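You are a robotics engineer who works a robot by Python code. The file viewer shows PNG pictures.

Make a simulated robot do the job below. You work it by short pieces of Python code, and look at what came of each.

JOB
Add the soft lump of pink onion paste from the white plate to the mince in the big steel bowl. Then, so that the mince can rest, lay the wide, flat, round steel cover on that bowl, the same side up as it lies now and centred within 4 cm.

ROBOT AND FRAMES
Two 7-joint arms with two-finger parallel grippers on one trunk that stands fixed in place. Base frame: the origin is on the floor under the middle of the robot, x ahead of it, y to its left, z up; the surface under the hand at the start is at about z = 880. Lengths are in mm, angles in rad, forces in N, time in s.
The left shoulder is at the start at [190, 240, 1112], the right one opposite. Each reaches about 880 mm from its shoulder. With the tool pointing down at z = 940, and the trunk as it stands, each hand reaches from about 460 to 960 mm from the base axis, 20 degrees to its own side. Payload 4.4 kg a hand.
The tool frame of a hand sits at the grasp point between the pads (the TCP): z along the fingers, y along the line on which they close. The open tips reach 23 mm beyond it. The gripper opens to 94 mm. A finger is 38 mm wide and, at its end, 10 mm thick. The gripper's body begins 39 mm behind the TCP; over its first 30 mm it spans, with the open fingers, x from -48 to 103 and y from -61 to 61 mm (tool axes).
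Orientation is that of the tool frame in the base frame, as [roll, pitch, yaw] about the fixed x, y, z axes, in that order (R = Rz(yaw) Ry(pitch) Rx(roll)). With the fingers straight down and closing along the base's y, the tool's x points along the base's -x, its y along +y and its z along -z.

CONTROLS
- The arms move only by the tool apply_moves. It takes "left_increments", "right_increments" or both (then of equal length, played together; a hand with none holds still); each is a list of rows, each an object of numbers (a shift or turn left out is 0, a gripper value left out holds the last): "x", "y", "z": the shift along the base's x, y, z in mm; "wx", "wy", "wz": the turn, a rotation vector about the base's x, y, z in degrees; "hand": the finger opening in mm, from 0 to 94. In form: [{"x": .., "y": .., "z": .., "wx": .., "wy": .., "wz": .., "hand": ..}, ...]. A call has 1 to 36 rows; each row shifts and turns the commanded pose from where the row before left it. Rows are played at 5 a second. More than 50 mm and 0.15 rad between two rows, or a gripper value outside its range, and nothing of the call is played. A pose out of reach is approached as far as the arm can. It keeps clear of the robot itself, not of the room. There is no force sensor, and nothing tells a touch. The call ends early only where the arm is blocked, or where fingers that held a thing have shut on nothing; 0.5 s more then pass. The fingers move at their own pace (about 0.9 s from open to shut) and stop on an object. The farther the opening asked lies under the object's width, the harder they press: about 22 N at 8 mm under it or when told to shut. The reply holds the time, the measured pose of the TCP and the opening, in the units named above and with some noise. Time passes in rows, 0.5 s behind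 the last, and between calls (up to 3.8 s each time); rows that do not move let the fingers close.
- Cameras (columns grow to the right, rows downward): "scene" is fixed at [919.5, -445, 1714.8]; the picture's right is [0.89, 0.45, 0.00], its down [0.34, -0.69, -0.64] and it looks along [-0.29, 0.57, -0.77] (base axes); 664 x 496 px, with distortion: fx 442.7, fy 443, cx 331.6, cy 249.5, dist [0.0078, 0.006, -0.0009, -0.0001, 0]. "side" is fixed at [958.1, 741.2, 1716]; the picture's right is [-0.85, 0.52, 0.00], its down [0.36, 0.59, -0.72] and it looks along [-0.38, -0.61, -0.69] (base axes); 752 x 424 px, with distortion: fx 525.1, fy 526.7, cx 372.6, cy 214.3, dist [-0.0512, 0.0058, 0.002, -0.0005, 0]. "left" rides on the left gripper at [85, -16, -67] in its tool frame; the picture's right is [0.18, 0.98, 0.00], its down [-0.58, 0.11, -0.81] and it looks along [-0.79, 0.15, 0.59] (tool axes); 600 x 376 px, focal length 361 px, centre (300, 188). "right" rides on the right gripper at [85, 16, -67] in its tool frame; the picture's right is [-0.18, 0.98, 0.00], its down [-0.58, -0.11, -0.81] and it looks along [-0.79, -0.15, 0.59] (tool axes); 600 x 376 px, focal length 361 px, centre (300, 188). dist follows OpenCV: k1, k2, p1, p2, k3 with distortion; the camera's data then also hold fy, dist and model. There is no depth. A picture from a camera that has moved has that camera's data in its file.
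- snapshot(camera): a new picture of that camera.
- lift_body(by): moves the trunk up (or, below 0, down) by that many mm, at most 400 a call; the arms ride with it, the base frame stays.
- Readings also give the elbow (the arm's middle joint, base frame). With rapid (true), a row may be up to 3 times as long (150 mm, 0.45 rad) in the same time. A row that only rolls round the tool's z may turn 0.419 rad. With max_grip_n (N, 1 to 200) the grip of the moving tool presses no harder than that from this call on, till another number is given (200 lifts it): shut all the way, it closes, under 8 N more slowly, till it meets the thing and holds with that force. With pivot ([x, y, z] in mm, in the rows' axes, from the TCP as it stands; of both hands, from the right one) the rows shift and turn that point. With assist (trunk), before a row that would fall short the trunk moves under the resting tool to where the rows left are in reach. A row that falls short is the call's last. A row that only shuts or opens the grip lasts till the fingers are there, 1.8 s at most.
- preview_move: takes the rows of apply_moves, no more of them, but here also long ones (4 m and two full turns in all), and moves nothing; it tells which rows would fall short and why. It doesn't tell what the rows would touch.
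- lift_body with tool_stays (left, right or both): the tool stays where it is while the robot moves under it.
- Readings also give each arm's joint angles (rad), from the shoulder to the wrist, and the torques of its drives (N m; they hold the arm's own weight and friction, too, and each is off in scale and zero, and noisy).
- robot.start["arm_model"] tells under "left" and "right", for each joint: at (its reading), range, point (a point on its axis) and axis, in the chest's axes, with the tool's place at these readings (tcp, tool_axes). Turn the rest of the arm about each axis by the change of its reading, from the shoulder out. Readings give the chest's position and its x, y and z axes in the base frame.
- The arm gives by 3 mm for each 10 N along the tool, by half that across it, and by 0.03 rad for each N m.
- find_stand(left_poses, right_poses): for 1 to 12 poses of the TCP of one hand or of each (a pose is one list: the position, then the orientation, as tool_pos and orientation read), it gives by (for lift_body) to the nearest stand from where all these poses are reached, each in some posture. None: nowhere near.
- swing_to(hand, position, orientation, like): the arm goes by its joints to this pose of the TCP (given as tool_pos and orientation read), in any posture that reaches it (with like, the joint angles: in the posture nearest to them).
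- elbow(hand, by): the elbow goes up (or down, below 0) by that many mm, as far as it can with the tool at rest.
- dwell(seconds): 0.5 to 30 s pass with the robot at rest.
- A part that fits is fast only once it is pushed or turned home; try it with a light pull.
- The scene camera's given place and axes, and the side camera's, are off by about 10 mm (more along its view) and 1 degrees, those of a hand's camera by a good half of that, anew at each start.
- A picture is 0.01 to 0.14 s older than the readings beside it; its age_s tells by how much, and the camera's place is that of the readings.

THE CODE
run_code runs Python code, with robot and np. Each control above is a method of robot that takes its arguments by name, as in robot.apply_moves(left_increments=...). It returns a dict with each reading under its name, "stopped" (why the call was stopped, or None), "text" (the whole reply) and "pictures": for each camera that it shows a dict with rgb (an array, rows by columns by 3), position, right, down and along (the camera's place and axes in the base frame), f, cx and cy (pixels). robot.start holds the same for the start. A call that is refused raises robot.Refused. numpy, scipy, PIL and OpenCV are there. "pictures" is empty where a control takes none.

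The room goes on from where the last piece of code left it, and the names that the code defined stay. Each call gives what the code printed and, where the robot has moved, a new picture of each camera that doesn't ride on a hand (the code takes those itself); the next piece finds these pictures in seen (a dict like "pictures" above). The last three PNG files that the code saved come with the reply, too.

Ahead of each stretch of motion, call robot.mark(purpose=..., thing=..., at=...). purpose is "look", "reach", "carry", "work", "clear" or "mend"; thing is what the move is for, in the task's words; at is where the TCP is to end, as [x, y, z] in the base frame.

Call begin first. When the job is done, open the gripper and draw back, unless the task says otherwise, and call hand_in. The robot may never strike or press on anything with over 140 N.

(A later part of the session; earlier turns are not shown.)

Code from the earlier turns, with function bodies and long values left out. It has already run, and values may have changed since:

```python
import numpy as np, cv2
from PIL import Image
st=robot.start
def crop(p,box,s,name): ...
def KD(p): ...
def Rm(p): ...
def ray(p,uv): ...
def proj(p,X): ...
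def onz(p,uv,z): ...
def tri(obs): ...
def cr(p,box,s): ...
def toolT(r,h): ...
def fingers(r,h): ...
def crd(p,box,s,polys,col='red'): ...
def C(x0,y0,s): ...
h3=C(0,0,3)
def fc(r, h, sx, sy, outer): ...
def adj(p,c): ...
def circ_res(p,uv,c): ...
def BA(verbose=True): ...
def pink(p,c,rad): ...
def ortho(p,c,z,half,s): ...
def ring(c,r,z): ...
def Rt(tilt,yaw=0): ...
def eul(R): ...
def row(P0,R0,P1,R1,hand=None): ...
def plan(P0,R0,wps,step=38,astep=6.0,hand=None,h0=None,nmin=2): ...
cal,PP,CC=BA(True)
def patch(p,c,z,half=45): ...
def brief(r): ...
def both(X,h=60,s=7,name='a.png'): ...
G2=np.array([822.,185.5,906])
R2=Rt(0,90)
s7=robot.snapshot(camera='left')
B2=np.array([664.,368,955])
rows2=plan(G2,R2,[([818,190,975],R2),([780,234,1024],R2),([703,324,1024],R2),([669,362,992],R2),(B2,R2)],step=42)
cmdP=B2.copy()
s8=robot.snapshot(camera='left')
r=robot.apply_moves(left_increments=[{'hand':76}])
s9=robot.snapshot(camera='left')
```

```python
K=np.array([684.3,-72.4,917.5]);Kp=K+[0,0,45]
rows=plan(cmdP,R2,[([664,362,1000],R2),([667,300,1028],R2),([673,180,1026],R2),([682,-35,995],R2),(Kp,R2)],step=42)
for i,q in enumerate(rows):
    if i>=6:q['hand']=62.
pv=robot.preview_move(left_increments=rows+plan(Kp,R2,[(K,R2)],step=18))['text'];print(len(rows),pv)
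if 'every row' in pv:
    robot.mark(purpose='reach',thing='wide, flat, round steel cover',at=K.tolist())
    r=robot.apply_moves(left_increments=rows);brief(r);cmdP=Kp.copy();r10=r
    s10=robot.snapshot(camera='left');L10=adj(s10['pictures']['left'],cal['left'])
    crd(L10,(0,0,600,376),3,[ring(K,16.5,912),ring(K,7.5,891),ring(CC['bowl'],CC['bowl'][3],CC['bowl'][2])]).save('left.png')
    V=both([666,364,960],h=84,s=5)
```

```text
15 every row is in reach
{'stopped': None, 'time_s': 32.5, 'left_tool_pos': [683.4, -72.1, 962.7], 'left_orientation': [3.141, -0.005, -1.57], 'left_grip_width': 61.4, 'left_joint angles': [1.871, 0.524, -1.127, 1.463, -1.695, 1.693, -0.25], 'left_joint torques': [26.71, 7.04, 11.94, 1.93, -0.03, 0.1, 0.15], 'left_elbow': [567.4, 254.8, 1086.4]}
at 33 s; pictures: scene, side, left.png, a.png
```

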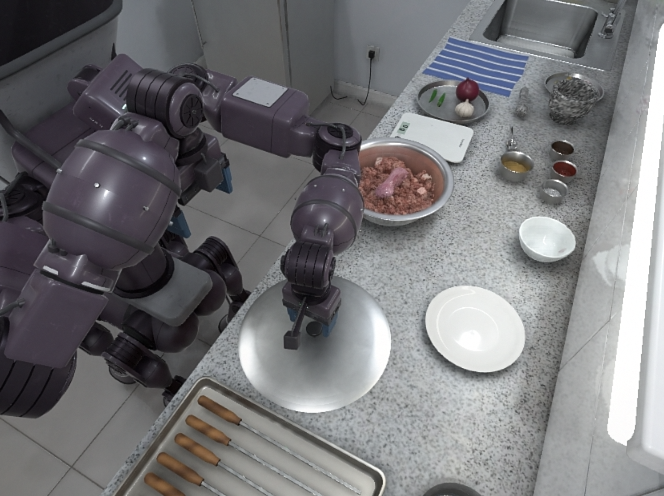

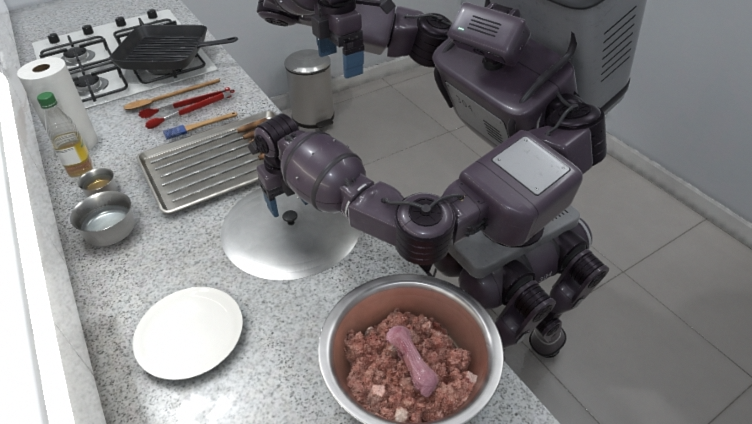

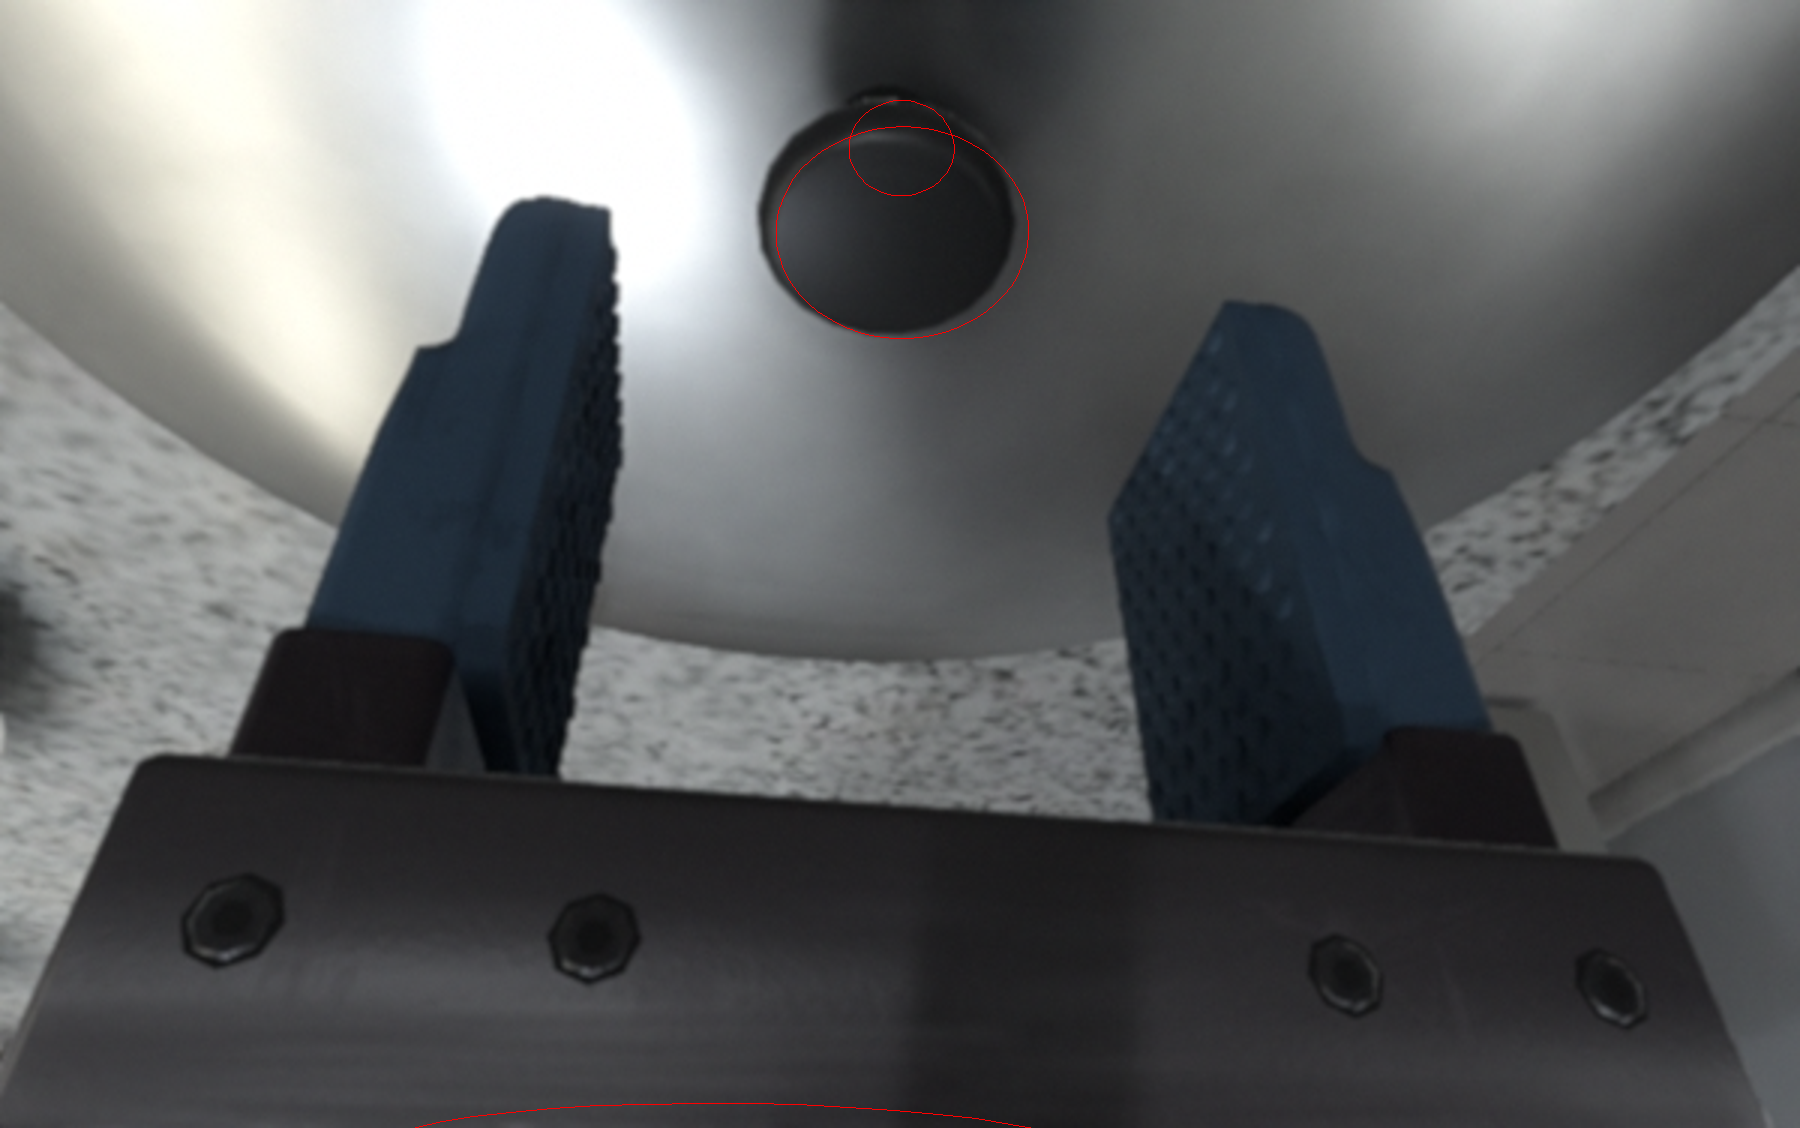

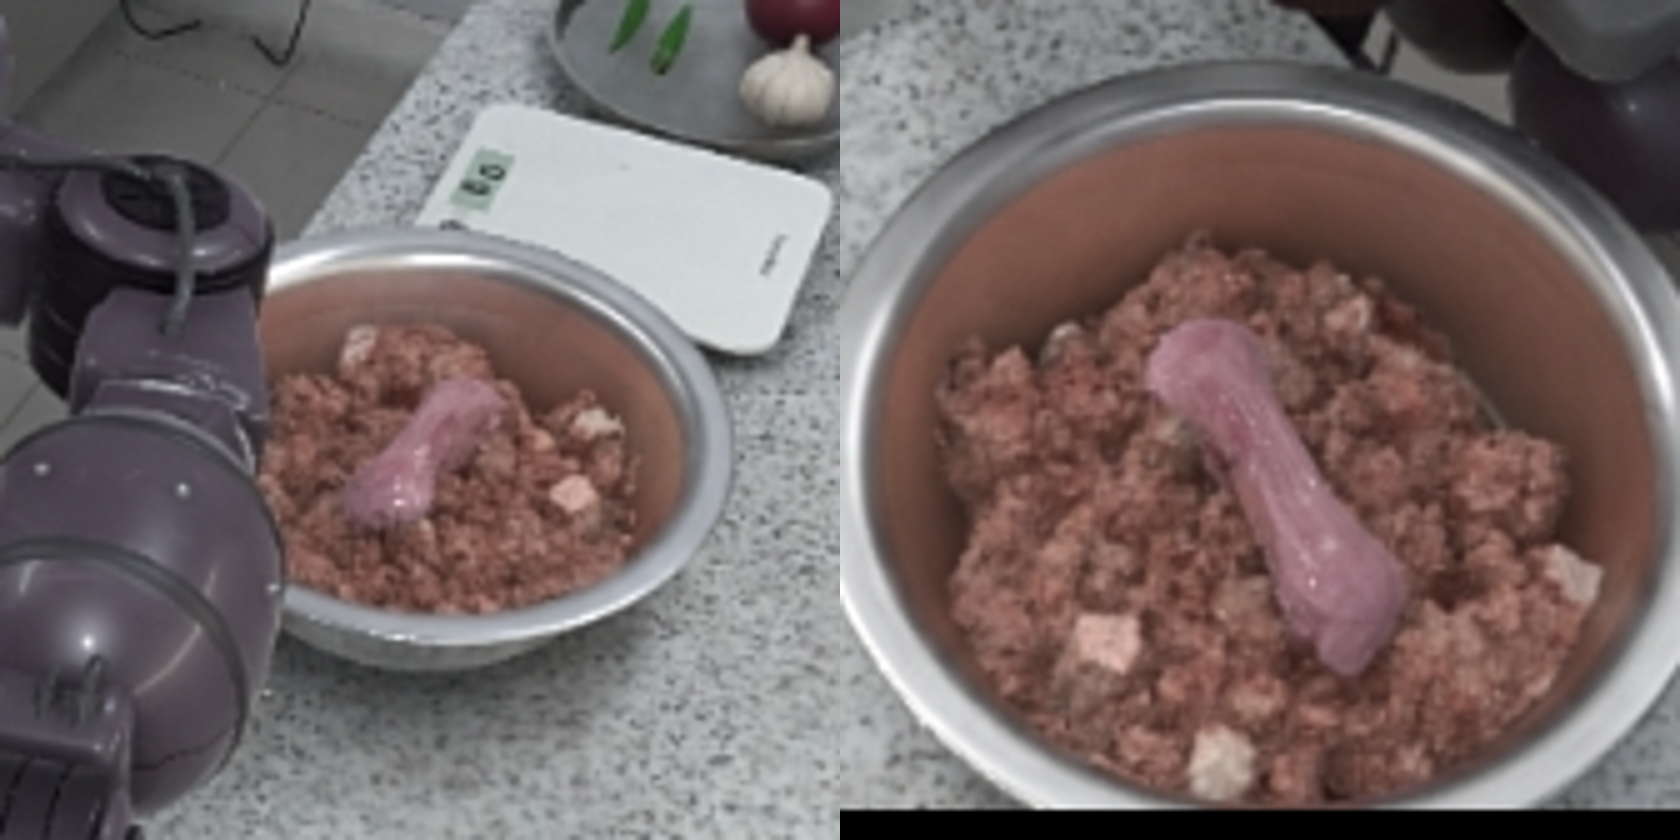

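```python
Sb,Db=V['scene'],V['side']
def lumpmask(p):
    rgb=cv2.GaussianBlur(p['rgb'],(0,0),.7).astype(int);m=((rgb[...,2]-rgb[...,1])>5)&((rgb[...,0]-rgb[...,1])>25)
    n,l,s,c=cv2.connectedComponentsWithStats(m.astype(np.uint8));uv=proj(p,[666,366,940])[0]
    i=min([i for i in range(1,n) if s[i,4]>150],key=lambda i:np.linalg.norm(c[i]-uv));return c[i]
print('lump centre',tri([(Sb,lumpmask(Sb)),(Db,lumpmask(Db))]))
print('knob',onz(L10,[h3(887,231)],913))
K=np.array([686.6,-72.5,917.5])
r=robot.apply_moves(left_increments=plan(cmdP,R2,[(K,R2)],step=18),max_grip_n=200);brief(r);cmdP=K.copy()
if r['stopped'] is None:
    r=robot.apply_moves(left_increments=[{'hand':0}]);brief(r)
r11=r
s11=robot.snapshot(camera='left');cr(s11['pictures']['left'],(0,0,600,376),2).save('left.png')
```

```text
lump centre (array([661.3 , 372.34, 928.2 ]), [np.float64(1.3939647656338299), np.float64(1.3939647656339622)])
knob [[686.74 -74.51 913.  ]]
{'stopped': None, 'time_s': 34.0, 'left_tool_pos': [686.3, -73.4, 918.2], 'left_orientation': [3.139, -0.005, -1.57], 'left_grip_width': 61.4, 'left_joint angles': [1.817, 0.508, -1.166, 1.447, -1.744, 1.634, -0.265], 'left_joint torques': [27.35, 6.68, 11.8, 2.31, -0.11, 0.06, 0.17], 'left_elbow': [564.7, 253.1, 1065.1]}
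{'stopped': None, 'time_s': 34.8, 'left_tool_pos': [686.3, -73.4, 918.4], 'left_orientation': [3.139, -0.005, -1.57], 'left_grip_width': 33.2, 'left_joint angles': [1.817, 0.51, -1.166, 1.447, -1.744, 1.634, -0.265], 'left_joint torques': [27.14, 6.03, 11.49, 1.92, -0.12, 0.15, 0.14], 'left_elbow': [564.7, 253.1, 1065.1]}
at 35 s; pictures: scene, side, left.png
```

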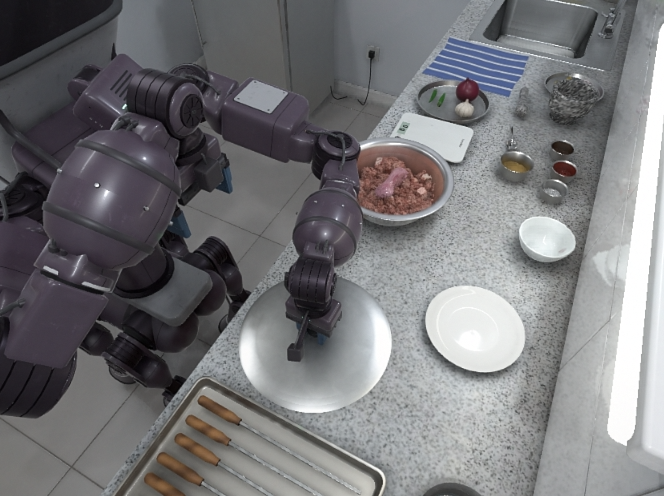

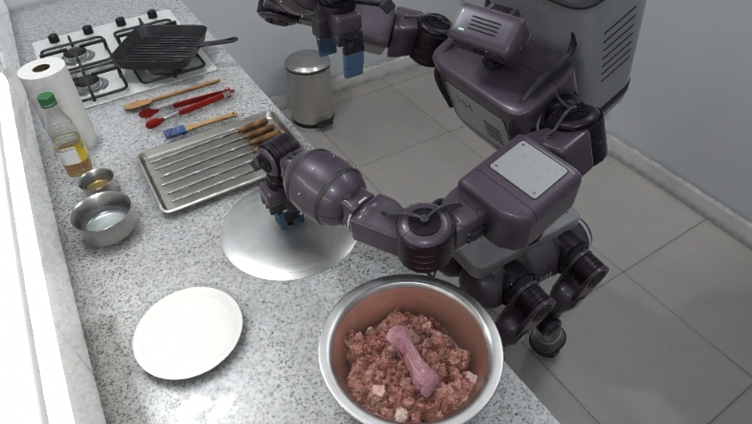

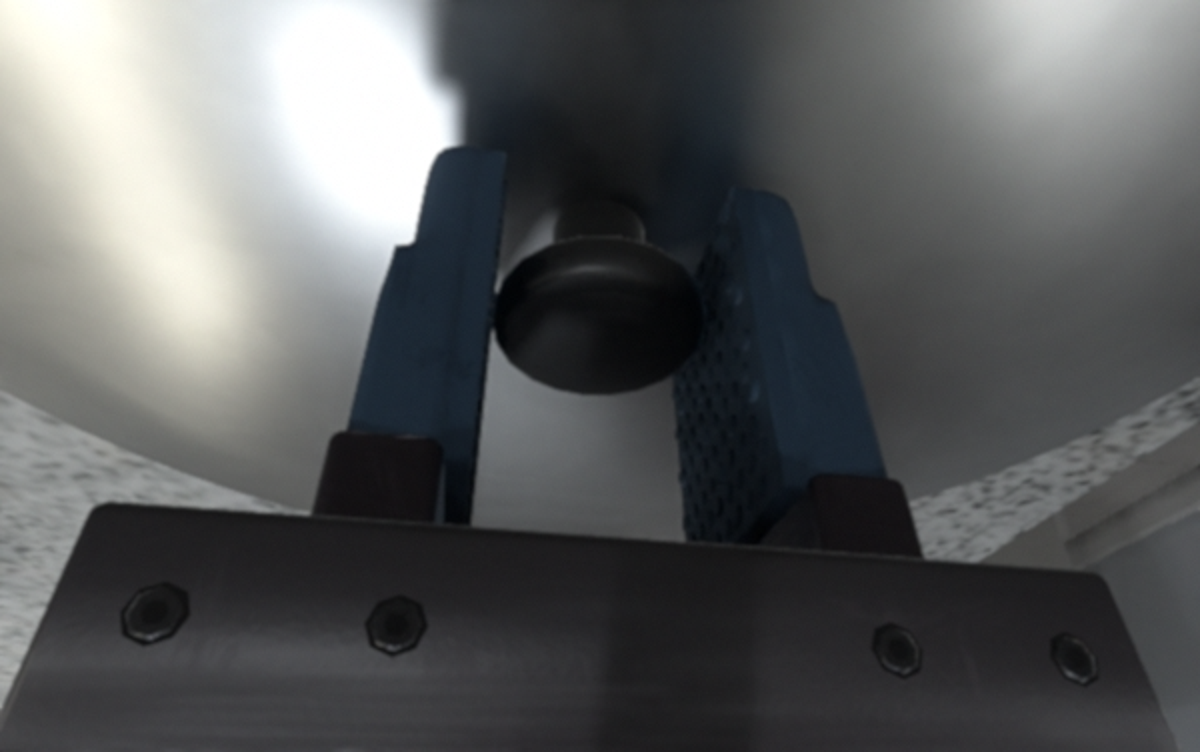

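```python
E=np.array([667.5,364.5,1001.]);Ep=E+[0,0,18]
rows=plan(cmdP,R2,[([686.5,-70,965],R2),([684,-15,1030],R2),([679,90,1048],R2),([671,290,1048],R2),([668,352,1038],R2),(Ep,R2)],step=30)
pv=robot.preview_move(left_increments=rows+plan(Ep,R2,[(E,R2)],step=10))['text'];print(len(rows),pv)
if 'every row' in pv:
    robot.mark(purpose='carry',thing='wide, flat, round steel cover',at=E.tolist())
    r=robot.apply_moves(left_increments=rows);brief(r);cmdP=Ep.copy()
    s12=robot.snapshot(camera='left');cr(s12['pictures']['left'],(0,0,600,376),2).save('left.png')
    V=both([666,364,960],h=100,s=4)
    T=np.array(r['left_tool_pos']);im=Image.new('RGB',(1760,880))
    for i,c in enumerate(('scene','side')):
        u,v=proj(V[c],[666,364,975])[0].astype(int)
        im.paste(crd(V[c],(u-110,v-110,u+110,v+110),4,[ring(T+[-1,0,0],155.5,T[2]-36.4)]),(880*i,0))
    im.save('a.png')
```

```text
21 every row is in reach
{'stopped': None, 'time_s': 42.3, 'left_tool_pos': [667.7, 364.5, 1019.8], 'left_orientation': [3.14, 0.0, -1.57], 'left_grip_width': 33.2, 'left_joint angles': [1.599, 1.529, -0.976, 1.812, -1.447, 1.628, -0.876], 'left_joint torques': [19.03, 12.82, 13.08, -0.43, 0.09, 0.08, 0.09], 'left_elbow': [380.9, 560.4, 1160.7]}
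at 42 s; pictures: scene, side, left.png, a.png
```

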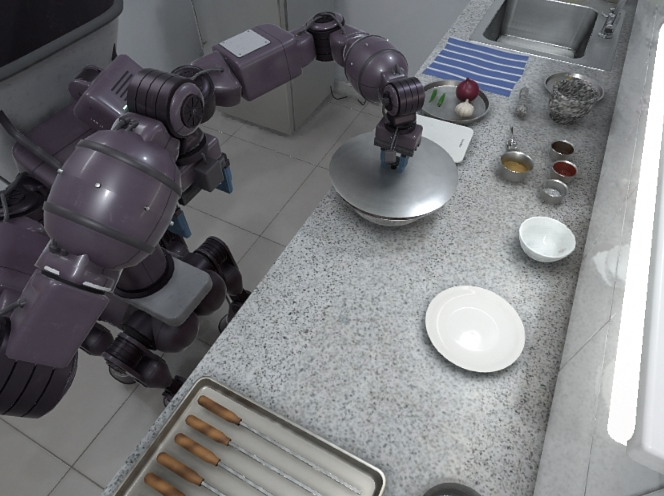

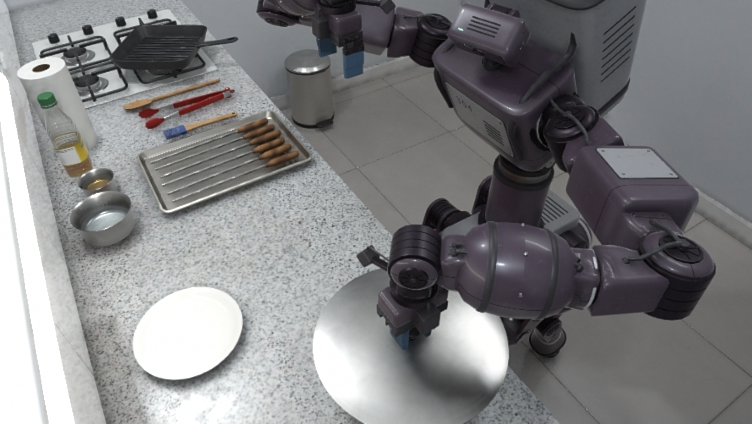

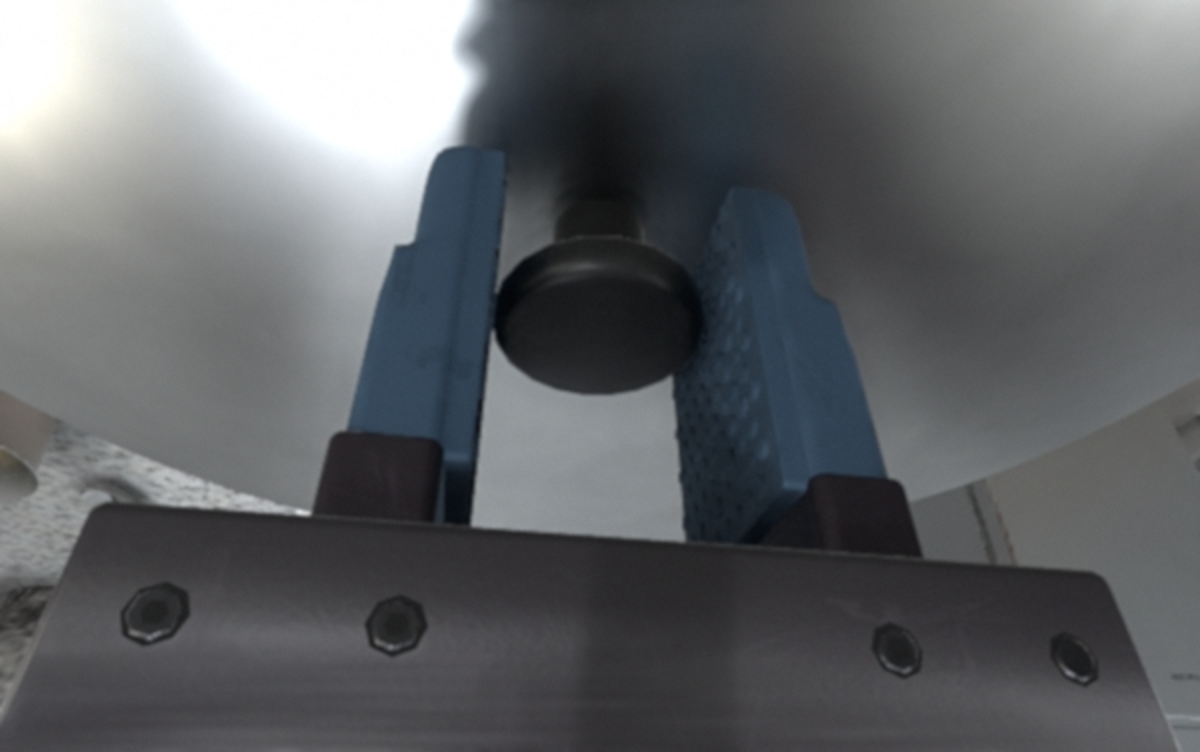

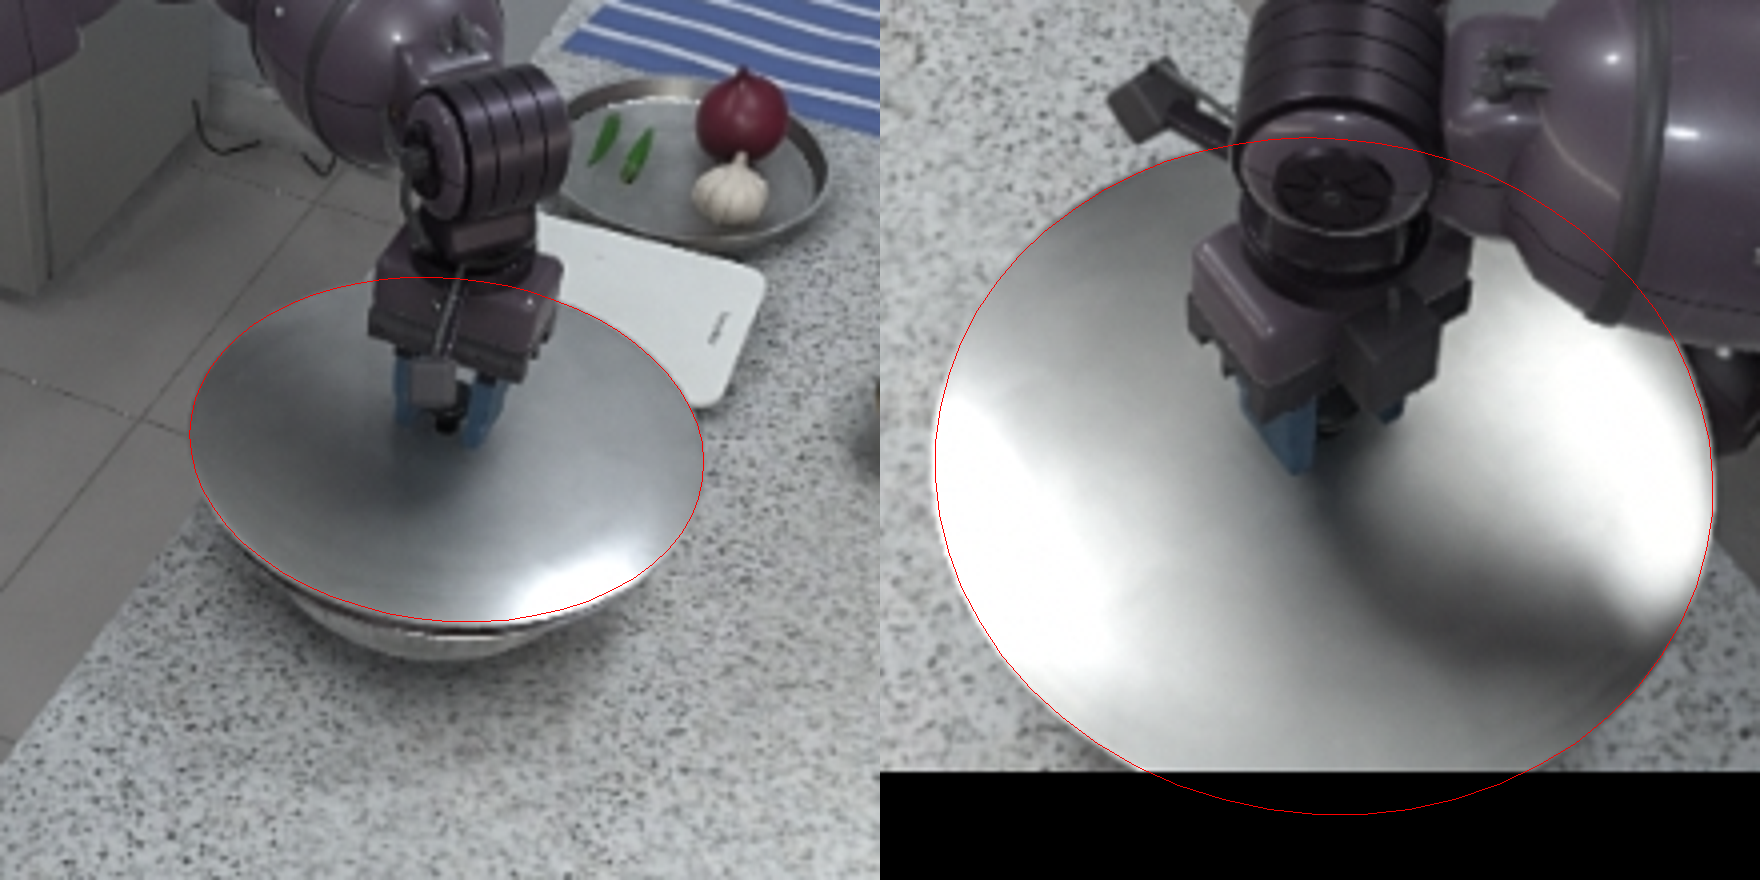

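```python
E=np.array([667.5,364.5,1000.])
r=robot.apply_moves(left_increments=plan(cmdP,R2,[(E,R2)],step=10));brief(r);cmdP=E.copy()
if r['stopped'] is not None: cmdP=np.array(r['left_tool_pos'])
H=np.array([590.,395,1150])
robot.mark(purpose='clear',thing='wide, flat, round steel cover',at=H.tolist())
rows=[{'hand':70.}]+plan(cmdP,R2,[(cmdP+[-2,1,45],R2),(H,R2)],step=36)
pv=robot.preview_move(left_increments=rows)['text'];print(pv)
if 'every row' in pv:
    r=robot.apply_moves(left_increments=rows);brief(r)
V=both([666,364,960],h=100,s=4)
im=Image.new('RGB',(1760,880));boxes={}
for i,c in enumerate(('scene','side')):
    u,v=proj(V[c],[666,364,975])[0].astype(int);boxes[c]=(u-110,v-110)
    im.paste(crd(V[c],(u-110,v-110,u+110,v+110),4,[ring(CC['bowl'],155.5,966)]),(880*i,0))
im.save('a.png');print(boxes)
```

```text
{'stopped': None, 'time_s': 43.4, 'left_tool_pos': [667.3, 362.9, 1004.0], 'left_orientation': [3.14, 0.0, -1.57], 'left_grip_width': 33.2, 'left_joint angles': [1.573, 1.522, -0.983, 1.815, -1.464, 1.599, -0.876], 'left_joint torques': [15.84, 10.84, 10.42, -0.89, -0.29, -0.1, 0.07], 'left_elbow': [382.1, 561.6, 1155.3]}
every row is in reach
{'stopped': None, 'time_s': 46.2, 'left_tool_pos': [590.2, 394.7, 1149.6], 'left_orientation': [3.142, 0.002, -1.57], 'left_grip_width': 70.3, 'left_joint angles': [1.735, 1.752, -0.857, 1.911, -1.223, 1.827, -0.888], 'left_joint torques': [13.93, 8.25, 11.13, -2.37, 0.06, 0.15, 0.17], 'left_elbow': [311.9, 581.4, 1215.3]}
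{'scene': (np.int64(282), np.int64(61)), 'side': (np.int64(300), np.int64(231))}
at 46 s; pictures: scene, side, a.png
```

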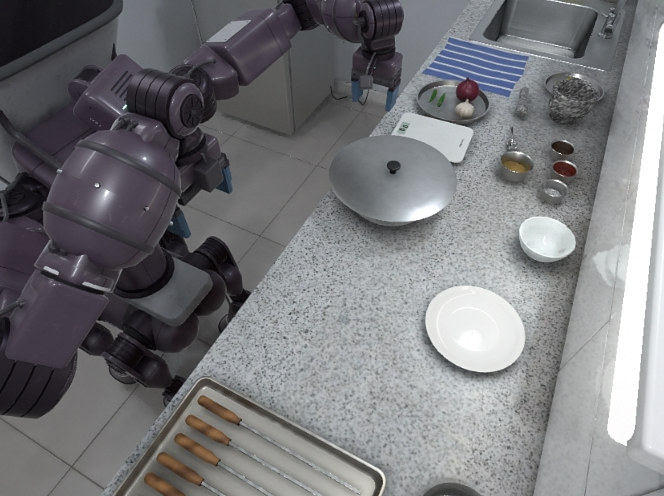

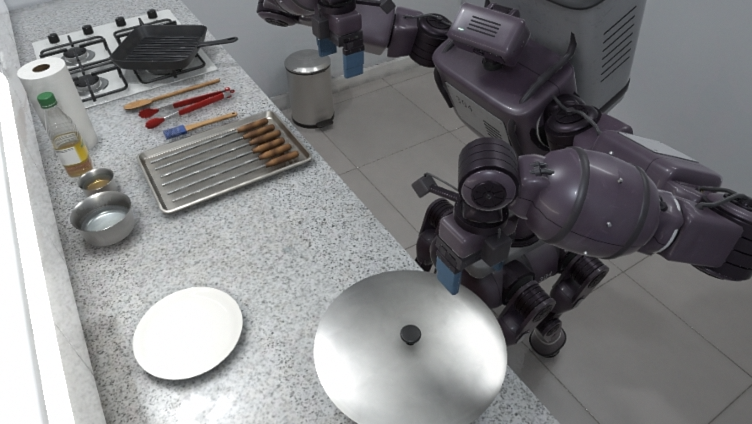

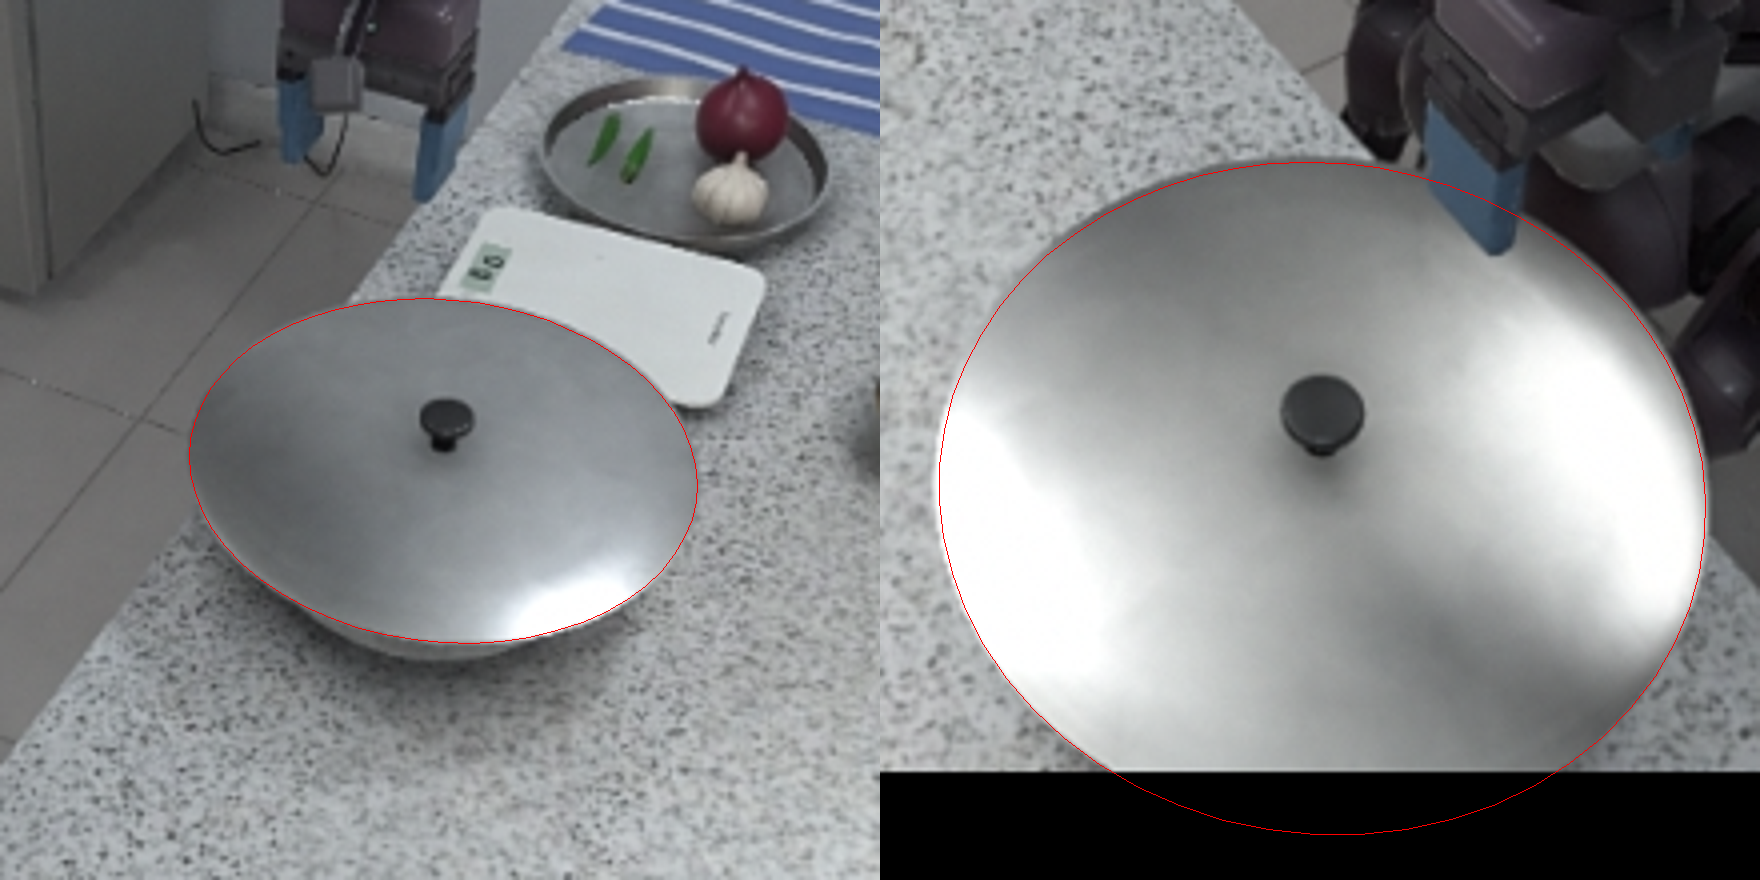

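```python
kn,e=tri([(V['scene'],C(282,61,4)(447,414)),(V['side'],C(300,231,4)(1322-880,409))]);print(kn,e,'off centre',np.linalg.norm(kn[:2]-CC['bowl'][:2]))
im=Image.new('RGB',(1416,496))
for x,c in((0,'scene'),(664,'side')):
    d=cv2.absdiff(cv2.GaussianBlur(seen[c]['rgb'],(0,0),1),cv2.GaussianBlur(st['pictures'][c]['rgb'],(0,0),1))
    im.paste(Image.fromarray(np.clip(d.astype(int)*3,0,255).astype(np.uint8)),(x,0))
im.save('b.png')
```

```text
[666.61 363.72 999.78] [np.float64(0.08052531992385624), np.float64(0.08052531992382149)] off centre 0.660412508233592
at 46 s; pictures: b.png
```

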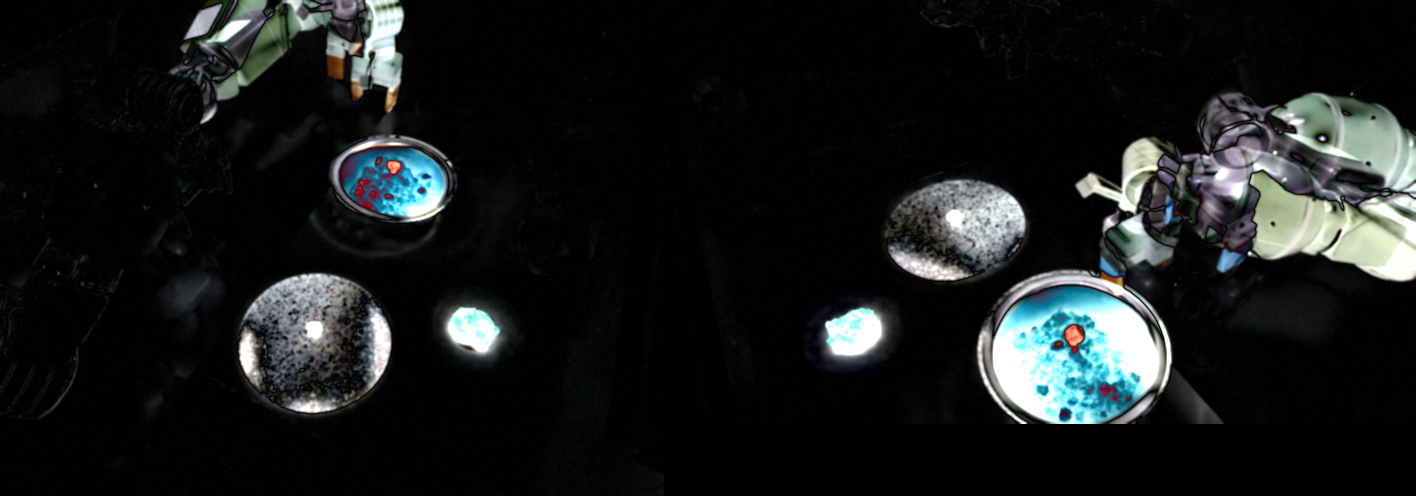

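Request:
hand_in()

```text
Handed in.
```

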